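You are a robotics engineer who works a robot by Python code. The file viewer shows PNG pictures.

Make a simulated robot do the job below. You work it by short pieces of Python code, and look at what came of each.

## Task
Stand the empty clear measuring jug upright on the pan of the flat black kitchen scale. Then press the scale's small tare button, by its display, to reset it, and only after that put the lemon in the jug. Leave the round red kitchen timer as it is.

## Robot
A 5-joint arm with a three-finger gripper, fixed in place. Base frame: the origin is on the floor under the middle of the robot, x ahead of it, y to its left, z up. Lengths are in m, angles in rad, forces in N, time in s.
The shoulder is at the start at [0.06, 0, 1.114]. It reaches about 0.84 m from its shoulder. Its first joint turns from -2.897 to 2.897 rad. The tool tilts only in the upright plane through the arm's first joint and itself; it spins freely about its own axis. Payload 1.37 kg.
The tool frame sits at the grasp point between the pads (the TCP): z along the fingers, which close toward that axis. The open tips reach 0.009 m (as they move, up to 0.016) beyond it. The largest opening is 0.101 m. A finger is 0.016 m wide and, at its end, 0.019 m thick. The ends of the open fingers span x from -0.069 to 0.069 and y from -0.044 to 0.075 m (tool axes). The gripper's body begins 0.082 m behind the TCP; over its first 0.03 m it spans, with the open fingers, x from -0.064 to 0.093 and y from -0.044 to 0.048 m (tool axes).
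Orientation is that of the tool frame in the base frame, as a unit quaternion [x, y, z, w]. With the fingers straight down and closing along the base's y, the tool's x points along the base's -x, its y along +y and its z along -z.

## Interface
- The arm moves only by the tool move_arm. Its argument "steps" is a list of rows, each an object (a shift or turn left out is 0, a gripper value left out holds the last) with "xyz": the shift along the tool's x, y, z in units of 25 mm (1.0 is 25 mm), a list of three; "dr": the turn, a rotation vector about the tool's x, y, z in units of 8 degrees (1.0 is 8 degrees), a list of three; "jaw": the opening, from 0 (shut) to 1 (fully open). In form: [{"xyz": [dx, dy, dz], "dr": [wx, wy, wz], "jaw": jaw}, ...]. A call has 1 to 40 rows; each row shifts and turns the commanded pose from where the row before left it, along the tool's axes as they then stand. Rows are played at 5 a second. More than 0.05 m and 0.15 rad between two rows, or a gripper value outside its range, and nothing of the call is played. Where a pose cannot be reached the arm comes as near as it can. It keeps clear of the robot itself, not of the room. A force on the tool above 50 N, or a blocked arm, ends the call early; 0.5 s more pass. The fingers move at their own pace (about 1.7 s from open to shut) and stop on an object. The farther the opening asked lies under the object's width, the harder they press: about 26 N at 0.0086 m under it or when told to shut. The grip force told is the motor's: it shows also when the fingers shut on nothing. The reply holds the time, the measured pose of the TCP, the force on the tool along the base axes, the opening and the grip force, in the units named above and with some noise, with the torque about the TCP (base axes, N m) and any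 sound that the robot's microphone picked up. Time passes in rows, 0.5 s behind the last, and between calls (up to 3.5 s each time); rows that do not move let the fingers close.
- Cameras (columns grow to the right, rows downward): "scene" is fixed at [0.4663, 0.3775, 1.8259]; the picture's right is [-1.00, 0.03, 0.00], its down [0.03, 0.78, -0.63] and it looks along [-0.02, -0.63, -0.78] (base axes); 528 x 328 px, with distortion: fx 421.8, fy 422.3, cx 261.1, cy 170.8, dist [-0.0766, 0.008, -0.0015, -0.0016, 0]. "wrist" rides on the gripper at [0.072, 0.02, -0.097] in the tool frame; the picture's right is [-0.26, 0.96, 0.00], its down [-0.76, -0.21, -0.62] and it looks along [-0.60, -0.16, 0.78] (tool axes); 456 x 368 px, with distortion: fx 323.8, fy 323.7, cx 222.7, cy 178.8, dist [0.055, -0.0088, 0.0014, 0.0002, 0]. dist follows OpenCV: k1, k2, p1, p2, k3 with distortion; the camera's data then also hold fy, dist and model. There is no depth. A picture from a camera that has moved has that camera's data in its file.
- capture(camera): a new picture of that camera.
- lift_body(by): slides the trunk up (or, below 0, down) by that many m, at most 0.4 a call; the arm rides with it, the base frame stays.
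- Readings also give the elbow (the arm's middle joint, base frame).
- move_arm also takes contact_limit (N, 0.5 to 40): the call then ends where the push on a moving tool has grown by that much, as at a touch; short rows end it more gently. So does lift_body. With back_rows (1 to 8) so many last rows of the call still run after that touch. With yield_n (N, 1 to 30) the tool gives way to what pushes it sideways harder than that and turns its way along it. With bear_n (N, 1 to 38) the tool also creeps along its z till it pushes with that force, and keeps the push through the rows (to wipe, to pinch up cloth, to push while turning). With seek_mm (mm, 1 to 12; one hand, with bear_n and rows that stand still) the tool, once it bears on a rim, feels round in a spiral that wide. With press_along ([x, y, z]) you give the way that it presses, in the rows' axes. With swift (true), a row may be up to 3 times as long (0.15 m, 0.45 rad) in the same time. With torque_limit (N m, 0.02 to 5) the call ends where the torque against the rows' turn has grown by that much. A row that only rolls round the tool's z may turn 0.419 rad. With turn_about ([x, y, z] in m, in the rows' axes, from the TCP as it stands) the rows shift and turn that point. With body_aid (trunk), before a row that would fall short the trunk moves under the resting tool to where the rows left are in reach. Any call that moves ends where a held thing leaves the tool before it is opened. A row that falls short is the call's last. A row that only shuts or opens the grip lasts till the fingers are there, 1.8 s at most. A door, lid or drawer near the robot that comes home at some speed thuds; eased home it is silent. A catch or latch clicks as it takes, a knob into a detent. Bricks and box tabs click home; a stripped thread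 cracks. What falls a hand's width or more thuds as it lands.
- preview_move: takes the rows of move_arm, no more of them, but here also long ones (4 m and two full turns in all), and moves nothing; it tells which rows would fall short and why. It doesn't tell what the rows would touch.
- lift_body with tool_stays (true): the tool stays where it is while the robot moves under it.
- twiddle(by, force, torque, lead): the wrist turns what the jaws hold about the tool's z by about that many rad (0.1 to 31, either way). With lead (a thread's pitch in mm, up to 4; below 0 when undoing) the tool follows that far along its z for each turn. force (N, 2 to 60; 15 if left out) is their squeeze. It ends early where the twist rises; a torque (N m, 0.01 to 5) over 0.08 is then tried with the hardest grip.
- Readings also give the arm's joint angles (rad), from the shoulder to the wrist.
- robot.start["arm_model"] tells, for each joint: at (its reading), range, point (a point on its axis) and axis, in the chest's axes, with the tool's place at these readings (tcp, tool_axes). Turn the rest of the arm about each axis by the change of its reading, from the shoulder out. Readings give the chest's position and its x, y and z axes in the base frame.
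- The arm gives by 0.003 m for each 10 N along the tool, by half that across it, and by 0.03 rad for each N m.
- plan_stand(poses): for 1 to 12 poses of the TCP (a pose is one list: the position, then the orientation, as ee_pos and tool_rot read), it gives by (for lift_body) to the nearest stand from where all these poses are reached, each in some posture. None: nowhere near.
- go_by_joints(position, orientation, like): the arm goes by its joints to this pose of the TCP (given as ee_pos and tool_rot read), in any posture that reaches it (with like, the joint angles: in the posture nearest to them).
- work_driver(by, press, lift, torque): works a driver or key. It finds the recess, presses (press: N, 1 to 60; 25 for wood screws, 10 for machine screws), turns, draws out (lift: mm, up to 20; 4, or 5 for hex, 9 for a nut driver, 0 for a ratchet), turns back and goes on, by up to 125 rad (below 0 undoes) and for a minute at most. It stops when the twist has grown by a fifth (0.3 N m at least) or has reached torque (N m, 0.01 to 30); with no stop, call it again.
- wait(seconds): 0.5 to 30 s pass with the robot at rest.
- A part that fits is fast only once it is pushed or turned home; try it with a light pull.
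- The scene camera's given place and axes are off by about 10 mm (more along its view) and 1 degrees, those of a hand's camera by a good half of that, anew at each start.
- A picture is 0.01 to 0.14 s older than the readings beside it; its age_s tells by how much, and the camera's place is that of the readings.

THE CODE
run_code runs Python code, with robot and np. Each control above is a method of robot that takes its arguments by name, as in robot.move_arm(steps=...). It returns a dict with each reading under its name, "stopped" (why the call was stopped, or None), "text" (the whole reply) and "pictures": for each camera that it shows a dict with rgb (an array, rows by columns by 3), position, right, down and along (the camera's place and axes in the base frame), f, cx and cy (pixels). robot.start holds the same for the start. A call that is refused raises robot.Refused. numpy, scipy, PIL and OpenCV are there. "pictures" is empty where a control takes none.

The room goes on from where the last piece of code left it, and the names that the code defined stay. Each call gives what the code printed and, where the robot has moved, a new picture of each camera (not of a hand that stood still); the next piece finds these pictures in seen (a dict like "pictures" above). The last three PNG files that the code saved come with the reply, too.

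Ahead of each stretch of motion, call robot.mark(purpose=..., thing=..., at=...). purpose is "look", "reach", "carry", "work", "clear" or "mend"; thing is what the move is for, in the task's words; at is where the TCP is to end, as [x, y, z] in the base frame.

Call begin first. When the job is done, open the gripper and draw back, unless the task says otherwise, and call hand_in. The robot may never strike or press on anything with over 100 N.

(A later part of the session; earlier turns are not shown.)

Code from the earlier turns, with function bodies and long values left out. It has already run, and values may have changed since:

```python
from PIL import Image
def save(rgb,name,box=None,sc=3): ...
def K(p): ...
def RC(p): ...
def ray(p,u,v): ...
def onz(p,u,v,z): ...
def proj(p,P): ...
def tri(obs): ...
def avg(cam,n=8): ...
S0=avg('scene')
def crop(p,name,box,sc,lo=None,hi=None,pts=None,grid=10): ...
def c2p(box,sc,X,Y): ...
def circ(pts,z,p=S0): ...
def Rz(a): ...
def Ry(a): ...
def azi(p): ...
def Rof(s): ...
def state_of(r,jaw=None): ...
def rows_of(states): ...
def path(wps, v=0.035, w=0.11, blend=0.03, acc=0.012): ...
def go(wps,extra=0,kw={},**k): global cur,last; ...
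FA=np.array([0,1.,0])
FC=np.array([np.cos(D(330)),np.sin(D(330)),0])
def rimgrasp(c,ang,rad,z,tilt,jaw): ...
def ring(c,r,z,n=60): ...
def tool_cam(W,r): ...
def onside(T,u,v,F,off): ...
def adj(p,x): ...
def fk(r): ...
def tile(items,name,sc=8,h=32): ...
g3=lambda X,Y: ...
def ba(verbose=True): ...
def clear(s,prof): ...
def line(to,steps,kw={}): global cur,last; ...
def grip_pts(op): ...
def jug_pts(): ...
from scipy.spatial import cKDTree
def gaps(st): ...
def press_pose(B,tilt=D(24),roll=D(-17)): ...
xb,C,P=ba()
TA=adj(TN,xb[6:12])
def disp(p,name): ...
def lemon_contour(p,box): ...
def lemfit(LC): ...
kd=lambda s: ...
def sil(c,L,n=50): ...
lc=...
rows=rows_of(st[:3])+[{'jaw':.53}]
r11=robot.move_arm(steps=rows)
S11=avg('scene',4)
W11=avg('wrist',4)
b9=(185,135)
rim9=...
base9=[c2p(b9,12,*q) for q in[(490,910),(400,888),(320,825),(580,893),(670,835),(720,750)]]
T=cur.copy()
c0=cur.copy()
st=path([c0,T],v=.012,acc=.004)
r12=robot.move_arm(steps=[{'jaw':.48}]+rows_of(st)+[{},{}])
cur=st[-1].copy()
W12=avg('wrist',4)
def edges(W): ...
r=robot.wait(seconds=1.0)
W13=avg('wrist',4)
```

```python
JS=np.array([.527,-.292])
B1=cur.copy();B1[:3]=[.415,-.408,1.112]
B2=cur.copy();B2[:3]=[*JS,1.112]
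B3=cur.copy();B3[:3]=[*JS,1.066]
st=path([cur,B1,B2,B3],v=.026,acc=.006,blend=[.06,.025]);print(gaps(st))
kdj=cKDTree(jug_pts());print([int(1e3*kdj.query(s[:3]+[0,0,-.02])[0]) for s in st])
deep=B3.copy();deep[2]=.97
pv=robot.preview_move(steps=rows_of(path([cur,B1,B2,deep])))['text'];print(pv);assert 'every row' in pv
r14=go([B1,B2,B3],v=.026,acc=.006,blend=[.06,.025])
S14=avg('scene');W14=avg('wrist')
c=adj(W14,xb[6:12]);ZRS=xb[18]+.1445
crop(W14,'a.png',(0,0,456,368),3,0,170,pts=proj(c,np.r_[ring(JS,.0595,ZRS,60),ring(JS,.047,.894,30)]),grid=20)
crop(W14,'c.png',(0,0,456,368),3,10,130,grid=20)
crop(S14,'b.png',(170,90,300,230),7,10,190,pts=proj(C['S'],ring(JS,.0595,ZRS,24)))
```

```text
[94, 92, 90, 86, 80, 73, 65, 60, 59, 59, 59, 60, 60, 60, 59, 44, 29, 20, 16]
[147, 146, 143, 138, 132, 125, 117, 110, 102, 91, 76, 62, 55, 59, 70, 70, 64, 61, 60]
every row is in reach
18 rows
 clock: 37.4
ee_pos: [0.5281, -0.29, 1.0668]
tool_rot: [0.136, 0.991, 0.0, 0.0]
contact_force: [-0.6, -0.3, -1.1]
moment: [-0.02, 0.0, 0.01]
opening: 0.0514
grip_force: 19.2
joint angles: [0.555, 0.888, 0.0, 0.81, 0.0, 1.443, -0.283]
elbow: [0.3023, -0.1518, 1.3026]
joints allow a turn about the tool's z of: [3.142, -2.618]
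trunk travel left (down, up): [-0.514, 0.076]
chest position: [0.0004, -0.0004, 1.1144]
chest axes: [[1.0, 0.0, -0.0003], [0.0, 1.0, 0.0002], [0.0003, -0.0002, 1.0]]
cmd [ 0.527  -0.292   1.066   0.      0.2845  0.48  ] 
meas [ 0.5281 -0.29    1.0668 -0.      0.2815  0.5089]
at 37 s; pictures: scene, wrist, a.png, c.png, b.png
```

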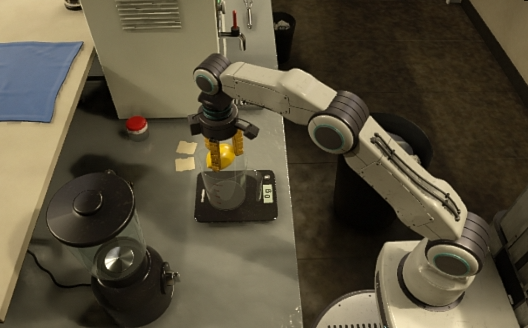

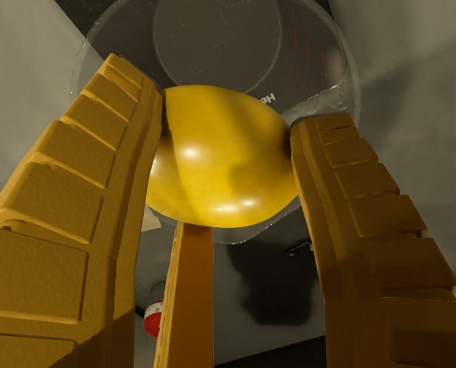

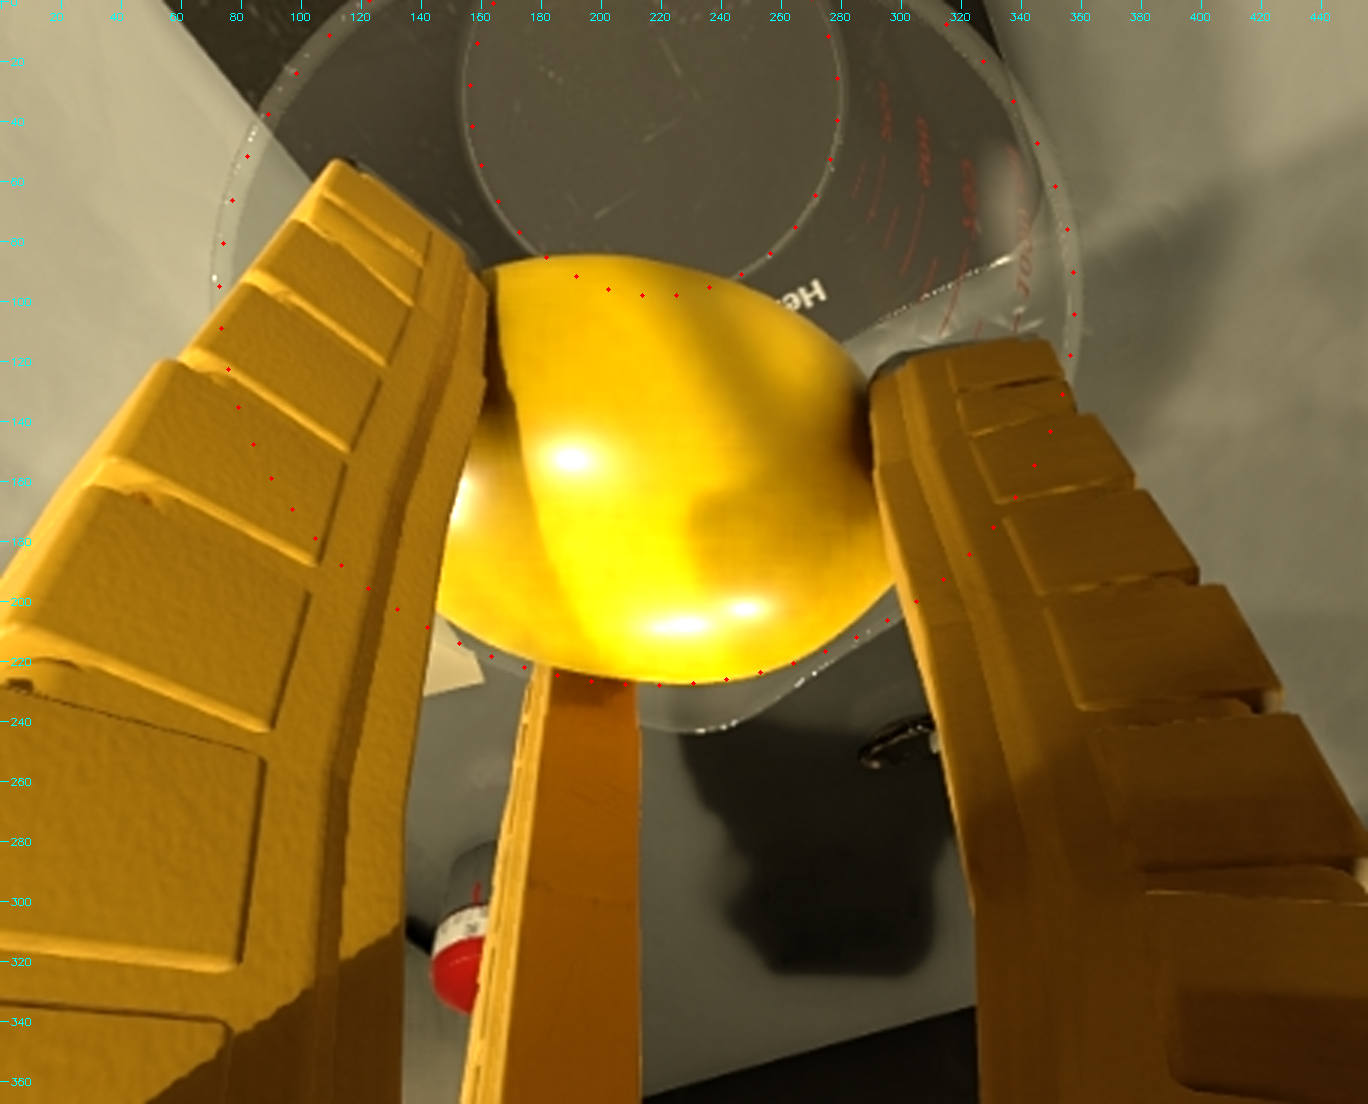

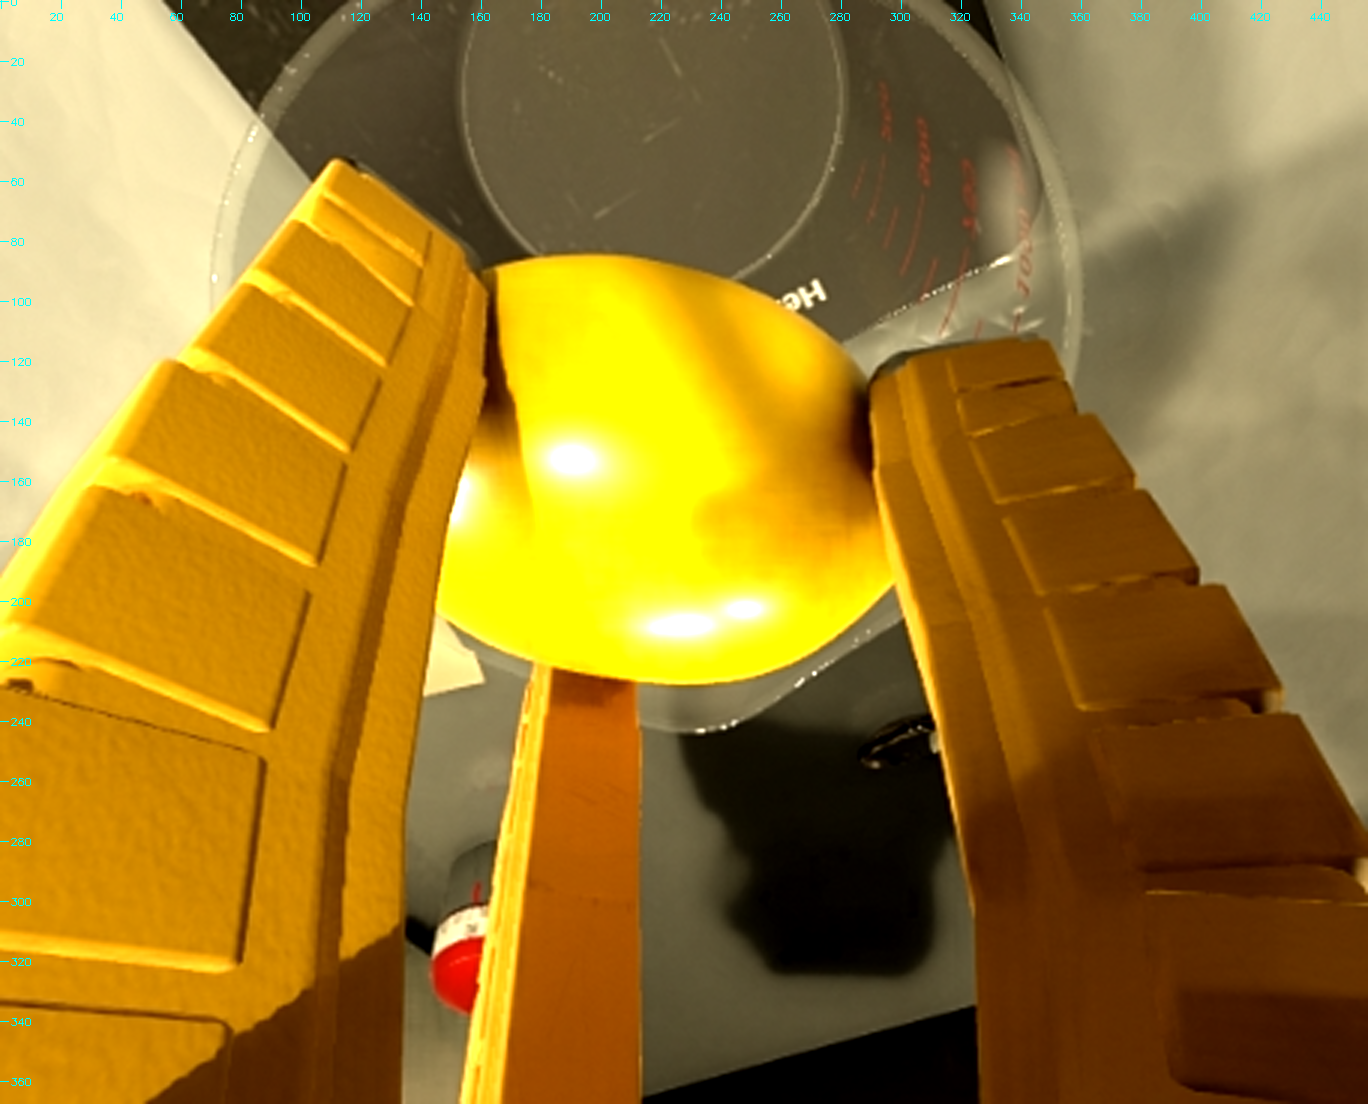

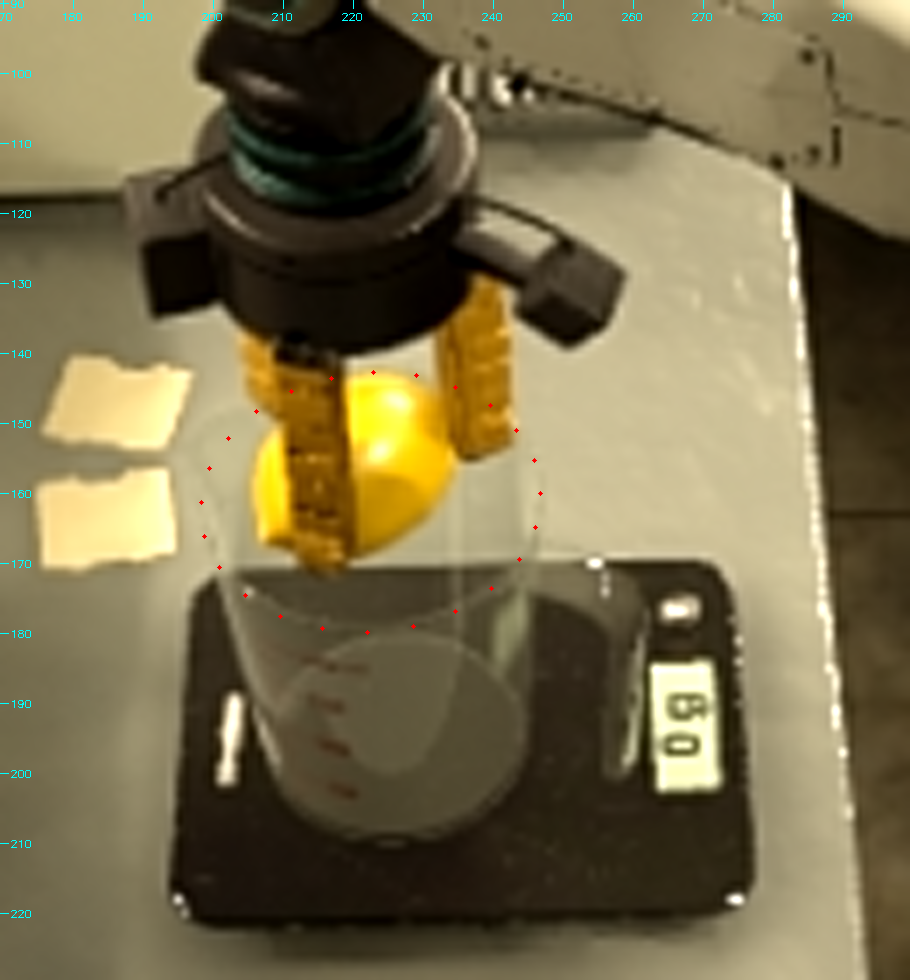

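```python
c=adj(W14,xb[6:12])
ro=[g3(*q) for q in[(211,300),(218,220),(245,135),(290,65),(350,5),(940,3),(1005,70),(1055,160),(1078,250),(1081,330),(480,655),(525,675)]]
for z in(1.033,1.035,1.037): print(z,circ(ro,z,c))
bi=[g3(*q) for q in[(468,40),(463,100),(475,175),(510,235),(838,50),(843,110),(825,195),(770,258)]]
print(circ(bi,.8945,c))
jc=circ(ro,1.035,c)[0][:2]
me=np.array(r14['ee_pos']);d=jc-me[:2];print('offset',d)
assert np.linalg.norm(d)<.005
T=cur.copy();T[:2]+=d*.7;T[2]=.986
M1=T.copy();M1[2]=1.054
zs=np.r_[1.063,np.linspace(1.058,.998,13),.994,.991,.988,.986]
st=[cur.copy()]
for i,z in enumerate(zs):
    s=cur+(T-cur)*min(1,(i+1)/3);s[2]=z;st.append(s)
robot.mark(purpose='carry',thing='lemon',at=T[:3].round(4).tolist())
r15=robot.move_arm(steps=rows_of(st),contact_limit=2.5);print(r15['text'])
cur=st[-1].copy() if r15['stopped'] is None else state_of(r15,.48)
S15=avg('scene');W15=avg('wrist')
c=adj(W15,xb[6:12])
crop(W15,'a.png',(0,0,456,368),3,0,170,pts=proj(c,np.r_[ring(jc,.0595,ZRS,60),ring(jc,.047,.894,30)]),grid=20)
crop(S15,'b.png',(170,110,300,230),8,10,190)
```

```text
1.033 (array([ 0.5281, -0.2927,  0.0615]), np.float64(0.0006263870995723633))
1.035 (array([ 0.5271, -0.2921,  0.0606]), np.float64(0.0006164248034057629))
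1.037 (array([ 0.5261, -0.2914,  0.0596]), np.float64(0.0006064625073794669))
(array([ 0.5268, -0.2925,  0.0488]), np.float64(0.0007631675061975859))
offset [-0.001  -0.0021]
clock: 41.3
ee_pos: [0.5273, -0.2909, 0.9861]
tool_rot: [0.136, 0.991, 0.0, 0.0]
contact_force: [-0.9, 0.3, -1.2]
moment: [0.0, -0.03, -0.03]
opening: 0.0514
grip_force: 18.8
joint angles: [0.557, 0.932, 0.0, 1.019, 0.0, 1.189, -0.284]
elbow: [0.31, -0.1518, 1.2886]
joints allow a turn about the tool's z of: [3.142, -2.618]
trunk travel left (down, up): [-0.514, 0.076]
chest position: [-0.0006, -0.0013, 1.1141]
chest axes: [[1.0, 0.0, -0.0003], [0.0, 1.0, 0.0002], [0.0003, -0.0002, 1.0]]
at 41 s; pictures: scene, wrist, a.png, b.png
```

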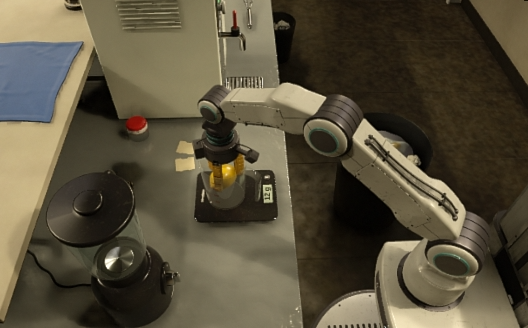

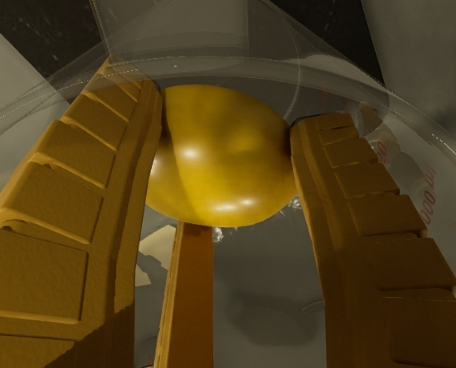

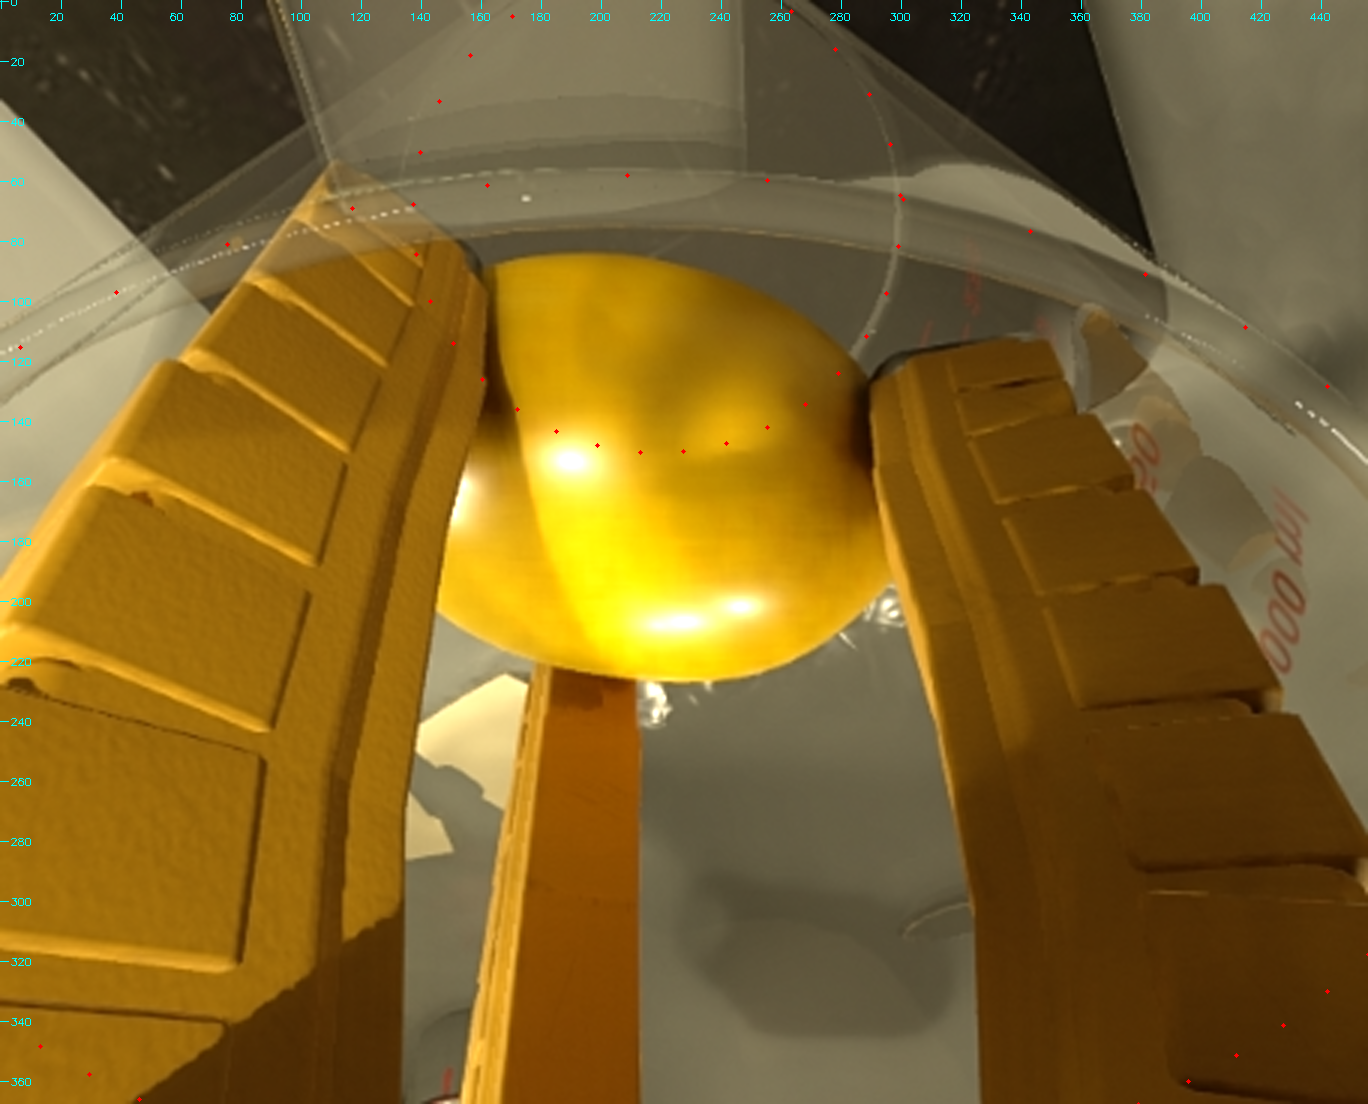

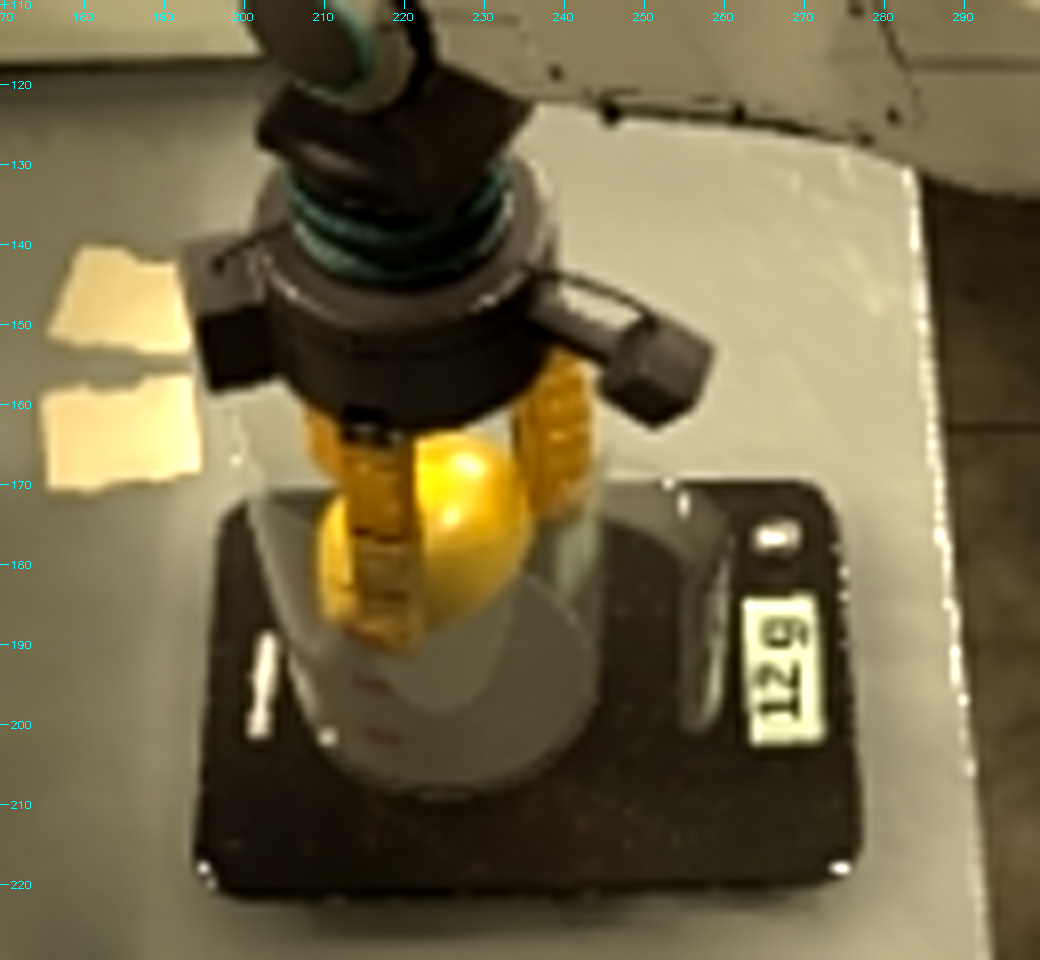

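```python
robot.mark(purpose='clear',thing='lemon',at=[round(float(cur[0]),4),round(float(cur[1]),4),round(float(cur[2]),4)])
r16=robot.move_arm(steps=[{'jaw':.55},{'jaw':.595},{},{}]);print(r16['text']);cur[5]=.595
S16=avg('scene',4);W16=avg('wrist',4)
c=adj(W16,xb[6:12])
crop(W16,'a.png',(0,0,456,368),3,0,170,pts=proj(c,np.r_[ring(jc,.0595,ZRS,60),ring(jc,.047,.894,30)]),grid=20)
crop(S16,'b.png',(170,110,300,230),8,10,190)
```

```text
clock: 42.7
ee_pos: [0.5276, -0.291, 0.9862]
tool_rot: [0.136, 0.991, 0.0, 0.0]
contact_force: [0.4, 0.2, 0.6]
mean force: [0.19, 0.56, 0.25]
moment: [0.0, -0.02, 0.0]
opening: 0.0583
grip_force: 1.8
joint angles: [0.557, 0.935, 0.0, 1.014, 0.0, 1.192, -0.284]
elbow: [0.3096, -0.1542, 1.2871]
joints allow a turn about the tool's z of: [3.142, -2.618]
trunk travel left (down, up): [-0.514, 0.076]
chest position: [-0.0008, -0.0012, 1.1141]
chest axes: [[1.0, 0.0, -0.0002], [0.0, 1.0, 0.0], [0.0002, 0.0, 1.0]]
at 43 s; pictures: scene, wrist, a.png, b.png
```

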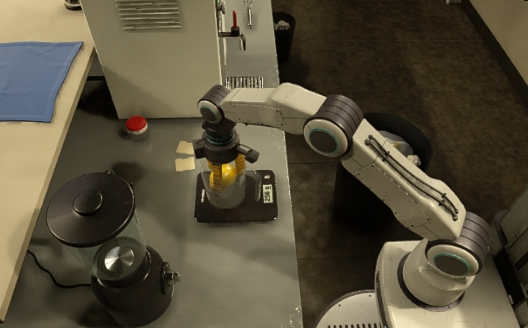

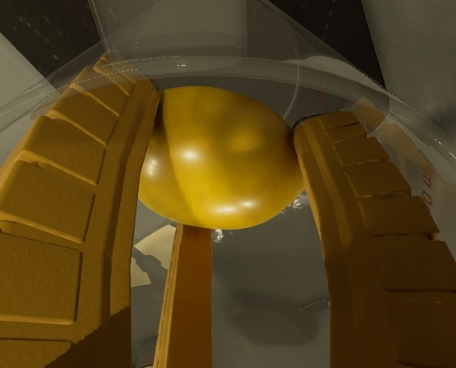

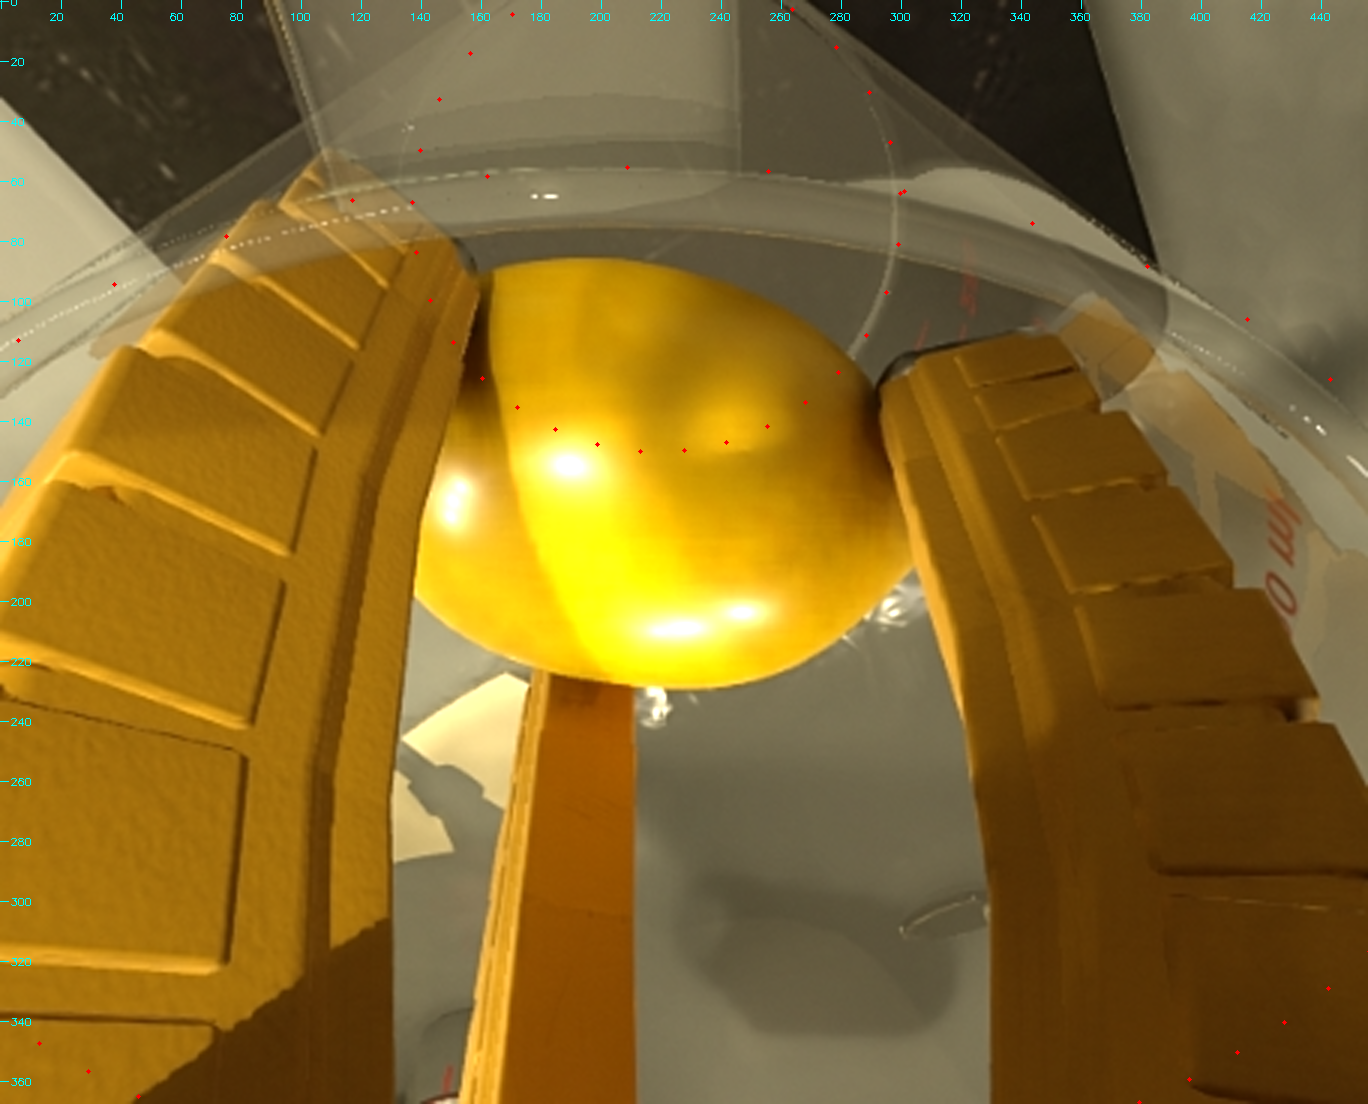

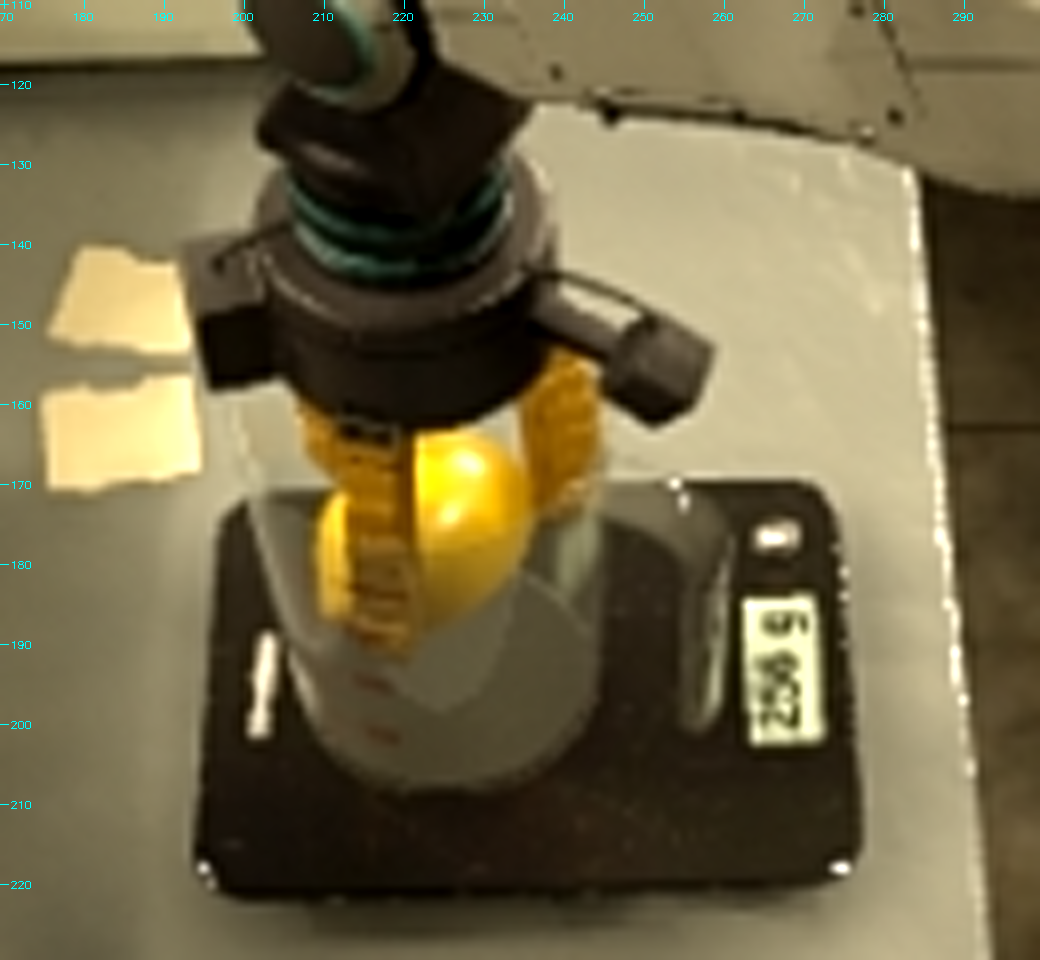

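```python
r17=robot.move_arm(steps=[{'jaw':.655},{},{}]);print(r17['text']);cur[5]=.655
S17=avg('scene',4);W17=avg('wrist',4)
c=adj(W17,xb[6:12])
crop(W17,'a.png',(0,0,456,368),3,0,170,grid=20)
crop(S17,'b.png',(170,110,300,230),8,10,190)
```

```text
clock: 45.3
ee_pos: [0.5276, -0.2911, 0.9861]
tool_rot: [0.136, 0.991, -0.001, 0.001]
contact_force: [-1.4, 0.3, 2.6]
mean force: [-0.13, 0.34, 2.61]
moment: [0.02, -0.04, -0.02]
opening: 0.0599
grip_force: 0.0
joint angles: [0.557, 0.935, 0.0, 1.016, 0.0, 1.19, -0.284]
elbow: [0.3096, -0.1542, 1.2871]
joints allow a turn about the tool's z of: [3.142, -2.618]
trunk travel left (down, up): [-0.514, 0.076]
chest position: [-0.001, -0.0011, 1.1141]
chest axes: [[1.0, 0.0, 0.0], [0.0, 1.0, 0.0], [0.0, 0.0, 1.0]]
at 45 s; pictures: scene, wrist, a.png, b.png
```

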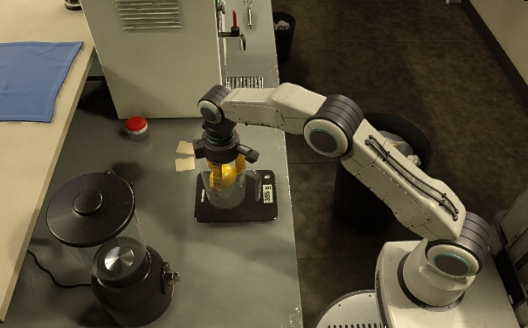

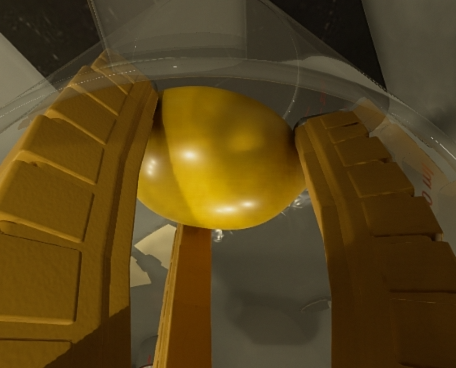

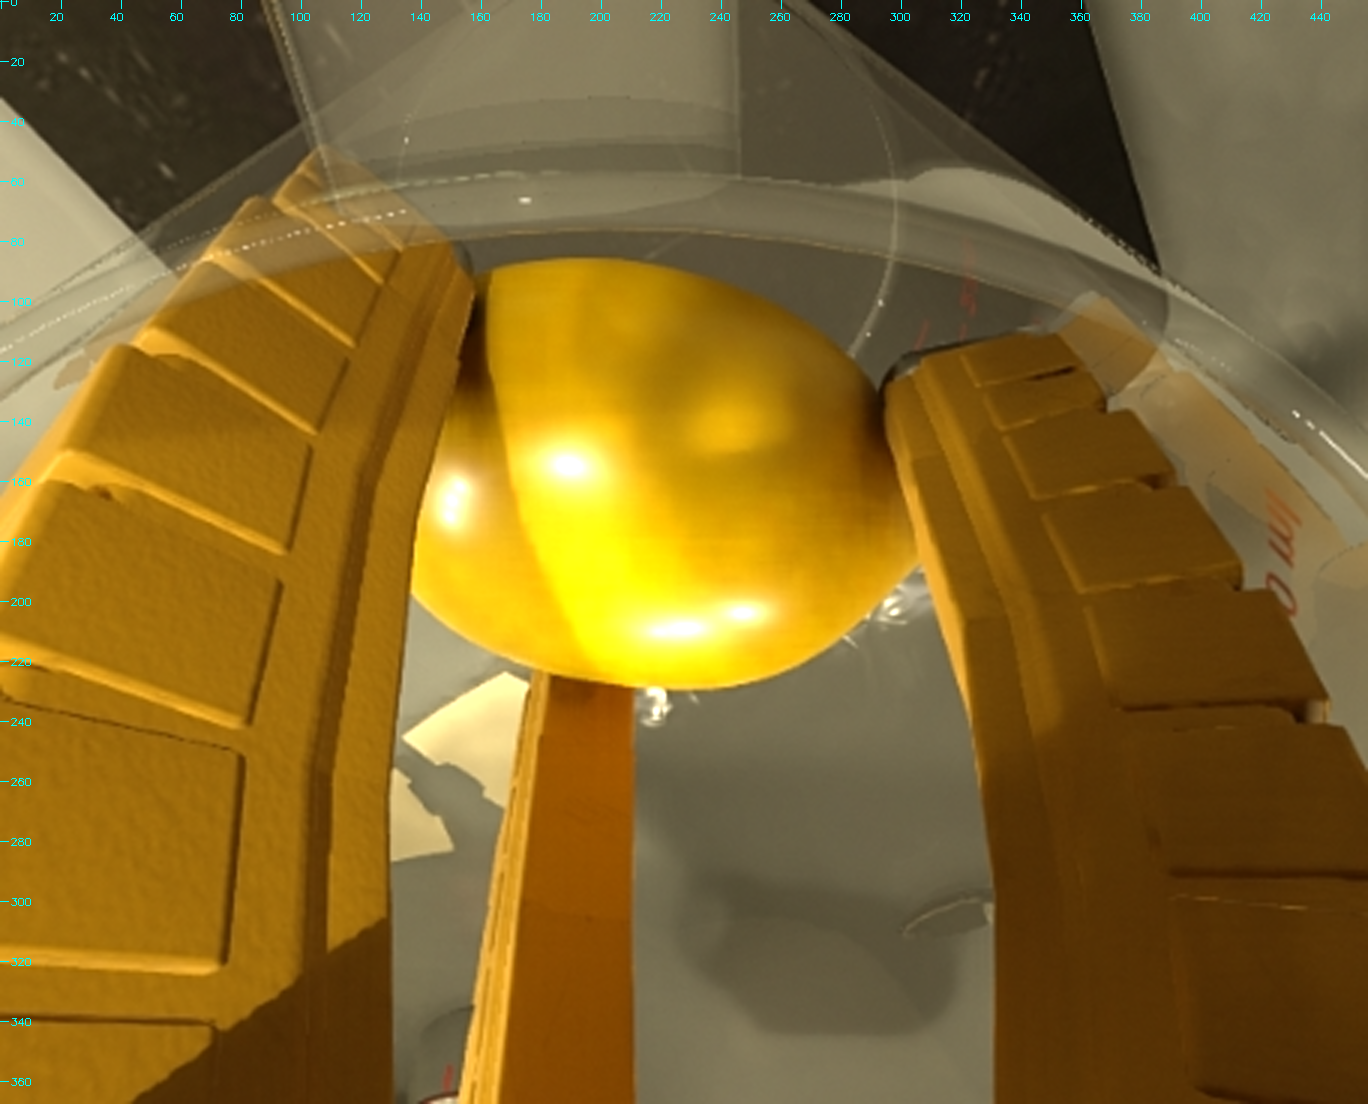

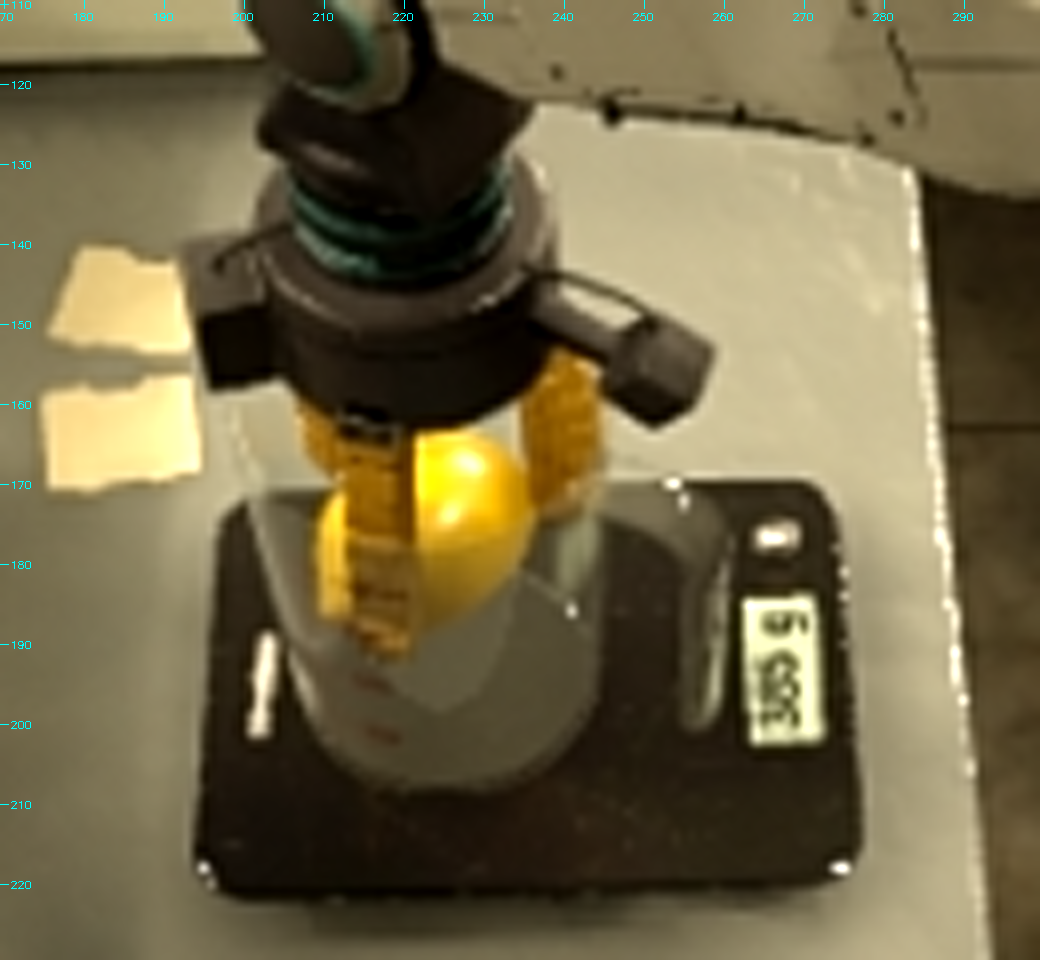

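```python
T=cur.copy();T[2]+=.013
robot.mark(purpose='mend',thing='lemon',at=T[:3].round(4).tolist())
st=[]
for a in(0,.25,.75,1):
    s=cur+(T-cur)*a;s[5]=.51;st.append(s)
r18=robot.move_arm(steps=[{'jaw':.51}]+rows_of(st));print(r18['text']);cur=st[-1].copy()
if r18['stopped'] is None:
    robot.mark(purpose='clear',thing='lemon',at=T[:3].round(4).tolist())
    r19=robot.move_arm(steps=[{'jaw':.645}]);print(r19['text']);cur[5]=.645
S19=avg('scene',4);W19=avg('wrist',4)
crop(W19,'a.png',(0,0,456,368),3,0,170,grid=20)
crop(S19,'b.png',(170,110,300,230),8,10,190)
```

```text
clock: 47.1
ee_pos: [0.5261, -0.291, 0.9998]
tool_rot: [0.136, 0.991, 0.0, 0.0]
contact_force: [-0.5, -0.2, -2.0]
moment: [-0.02, 0.04, 0.0]
opening: 0.0542
grip_force: 14.4
joint angles: [0.559, 0.922, 0.0, 0.995, 0.0, 1.225, -0.286]
elbow: [0.3094, -0.151, 1.29]
joints allow a turn about the tool's z of: [3.142, -2.618]
trunk travel left (down, up): [-0.514, 0.076]
chest position: [-0.0007, -0.0013, 1.1141]
chest axes: [[1.0, 0.0, -0.0003], [0.0, 1.0, 0.0002], [0.0003, -0.0002, 1.0]]
clock: 48.1
ee_pos: [0.5258, -0.2912, 1.0003]
tool_rot: [0.136, 0.991, 0.0, 0.0]
contact_force: [0.2, -1.5, -0.3]
mean force: [-0.18, -0.09, -0.46]
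moment: [-0.01, -0.05, -0.01]
opening: 0.062
grip_force: 0.1
joint angles: [0.559, 0.922, 0.0, 0.995, 0.0, 1.225, -0.288]
elbow: [0.3094, -0.151, 1.29]
joints allow a turn about the tool's z of: [3.142, -2.618]
trunk travel left (down, up): [-0.514, 0.076]
chest position: [-0.0007, -0.0012, 1.1141]
chest axes: [[1.0, 0.0, -0.0002], [0.0, 1.0, 0.0001], [0.0002, -0.0001, 1.0]]
at 48 s; pictures: scene, wrist, a.png, b.png
```

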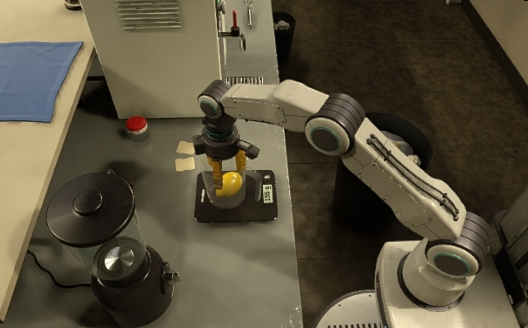

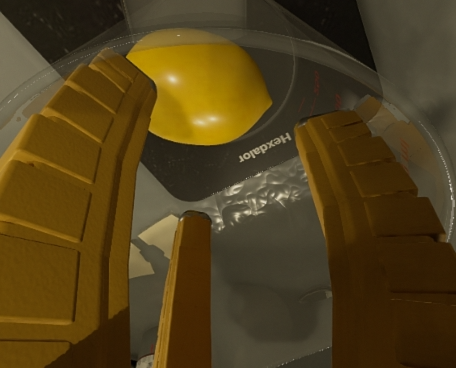

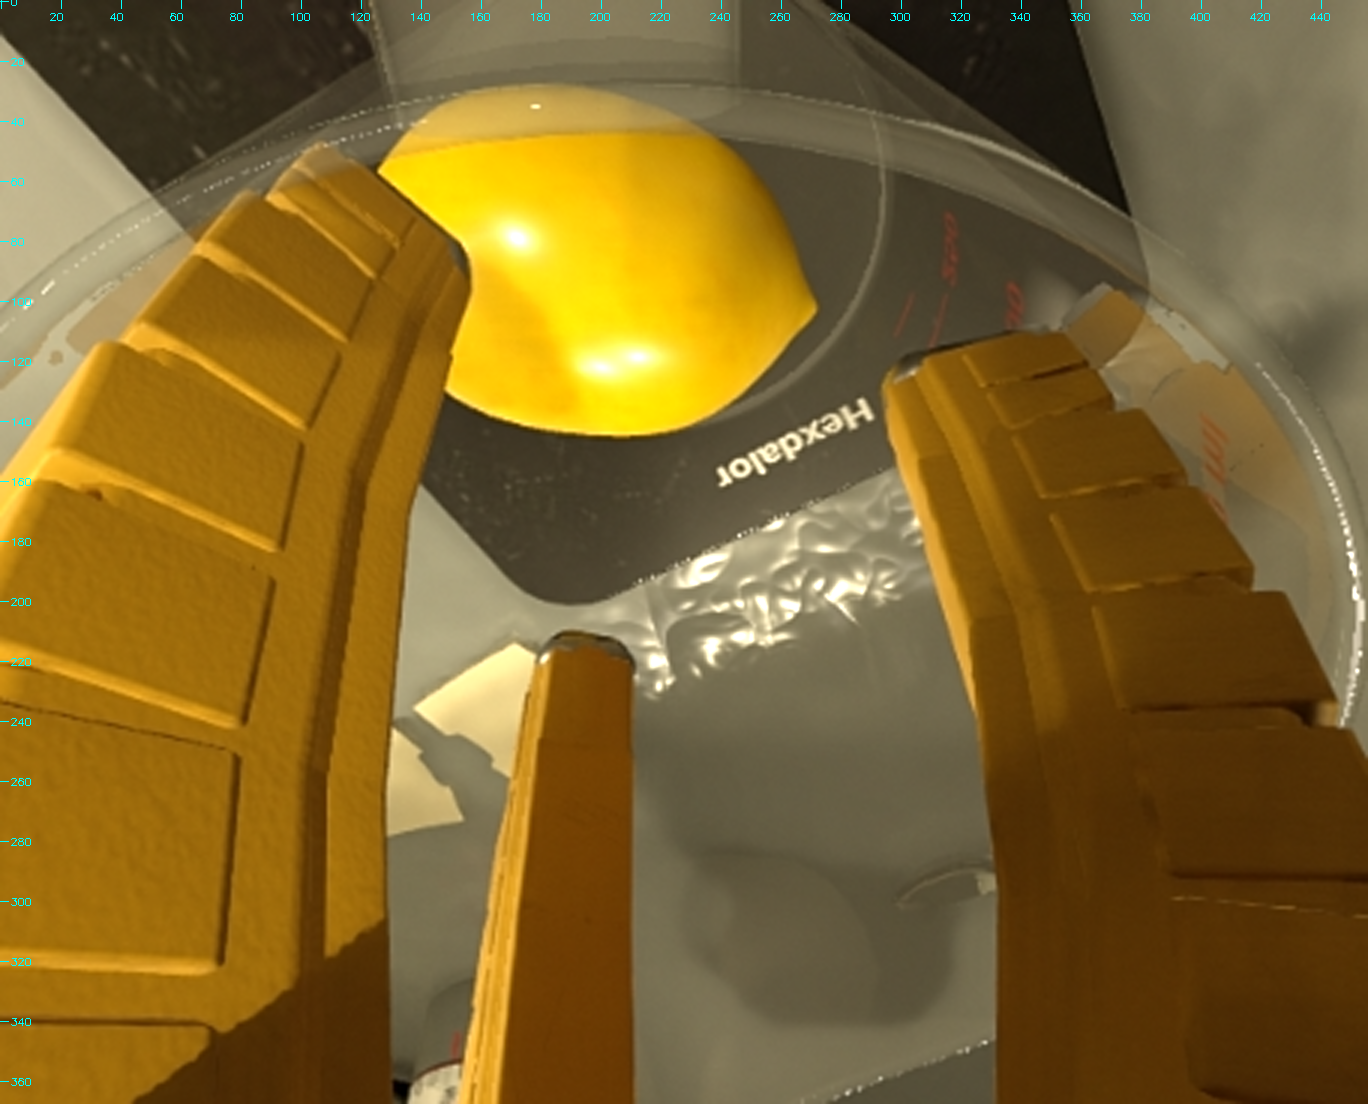

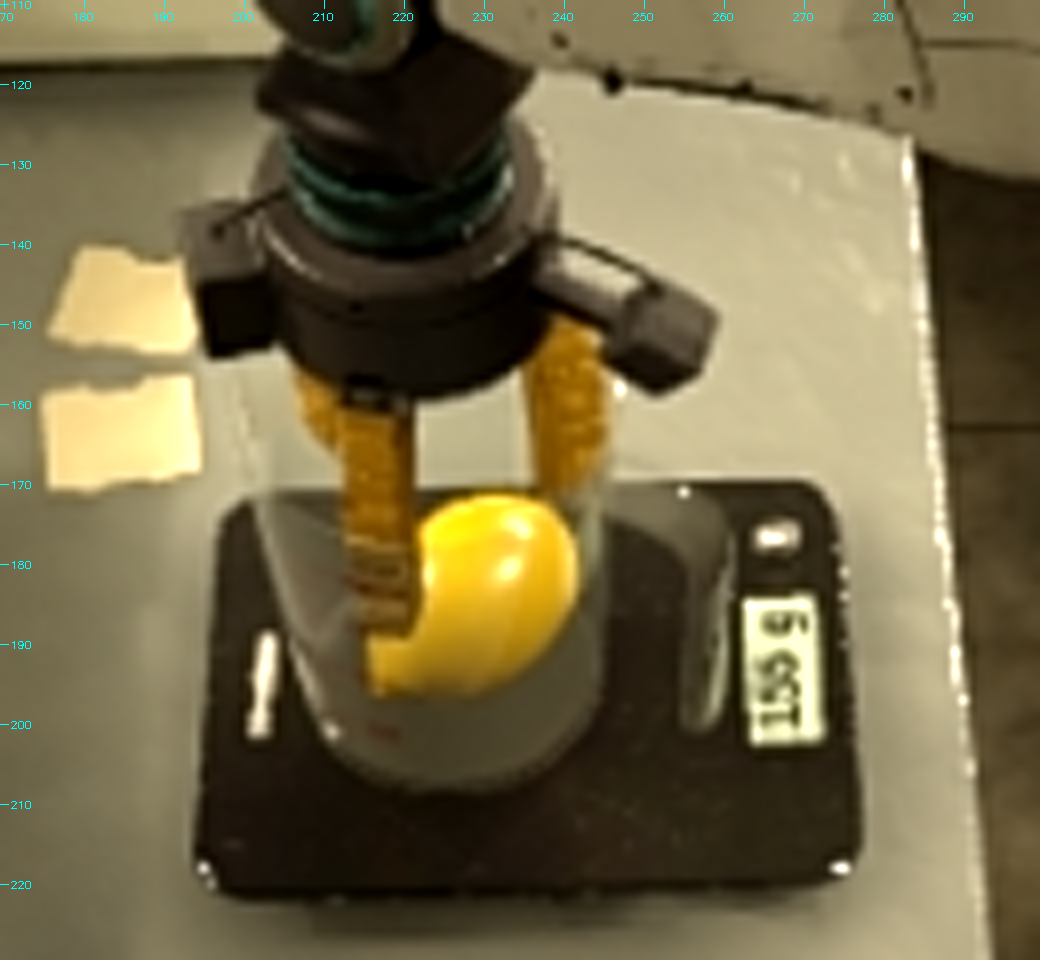

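```python
c0=cur.copy();c0[5]=.47
U=c0.copy();U[2]=1.105
E=c0.copy();E[:3]=[.40,-.29,1.18];E[5]=1.0
st=path([c0,U,E],v=.028,acc=.007,blend=.03)
st[:,5]=np.where(st[:,2]>1.095,1.0,.47)
print(gaps(st))
pv=robot.preview_move(steps=rows_of(st))['text'];print(pv);assert 'every row' in pv
robot.mark(purpose='clear',thing='lemon',at=E[:3].round(4).tolist())
r20=robot.move_arm(steps=[{'jaw':.47}]+rows_of(st));print(r20['text']);cur=st[-1].copy()
S20=avg('scene');W20=avg('wrist')
crop(W20,'a.png',(0,0,456,368),3,0,200,grid=20)
crop(S20,'b.png',(100,90,320,320),5,10,190)
d=np.abs(S20['flt']/S20['flt'][:,:150].mean()-S0['flt']/S0['flt'][:,:150].mean()).mean(2)
Image.fromarray((d*600).clip(0,255).astype(np.uint8)).resize((1056,656)).save('c.png')
```

```text
[4, 5, 6, 6, 9, 32, 55, 71, 85, 98, 111, 122, 129, 132]
every row is in reach
clock: 52.6
ee_pos: [0.3991, -0.2871, 1.1814]
tool_rot: [0.208, 0.978, 0.0, 0.001]
contact_force: [-0.4, 0.4, -1.3]
moment: [-0.02, 0.01, 0.01]
opening: 0.0984
grip_force: 0.1
joint angles: [0.703, 0.456, 0.0, 1.199, 0.0, 1.485, -0.284]
elbow: [0.1976, -0.1143, 1.4006]
joints allow a turn about the tool's z of: [3.142, -2.618]
trunk travel left (down, up): [-0.514, 0.076]
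chest position: [-0.0007, -0.0002, 1.115]
chest axes: [[1.0, 0.0, 0.0002], [0.0, 1.0, 0.0001], [-0.0002, -0.0001, 1.0]]
at 53 s; pictures: scene, wrist, a.png, b.png, c.png
```

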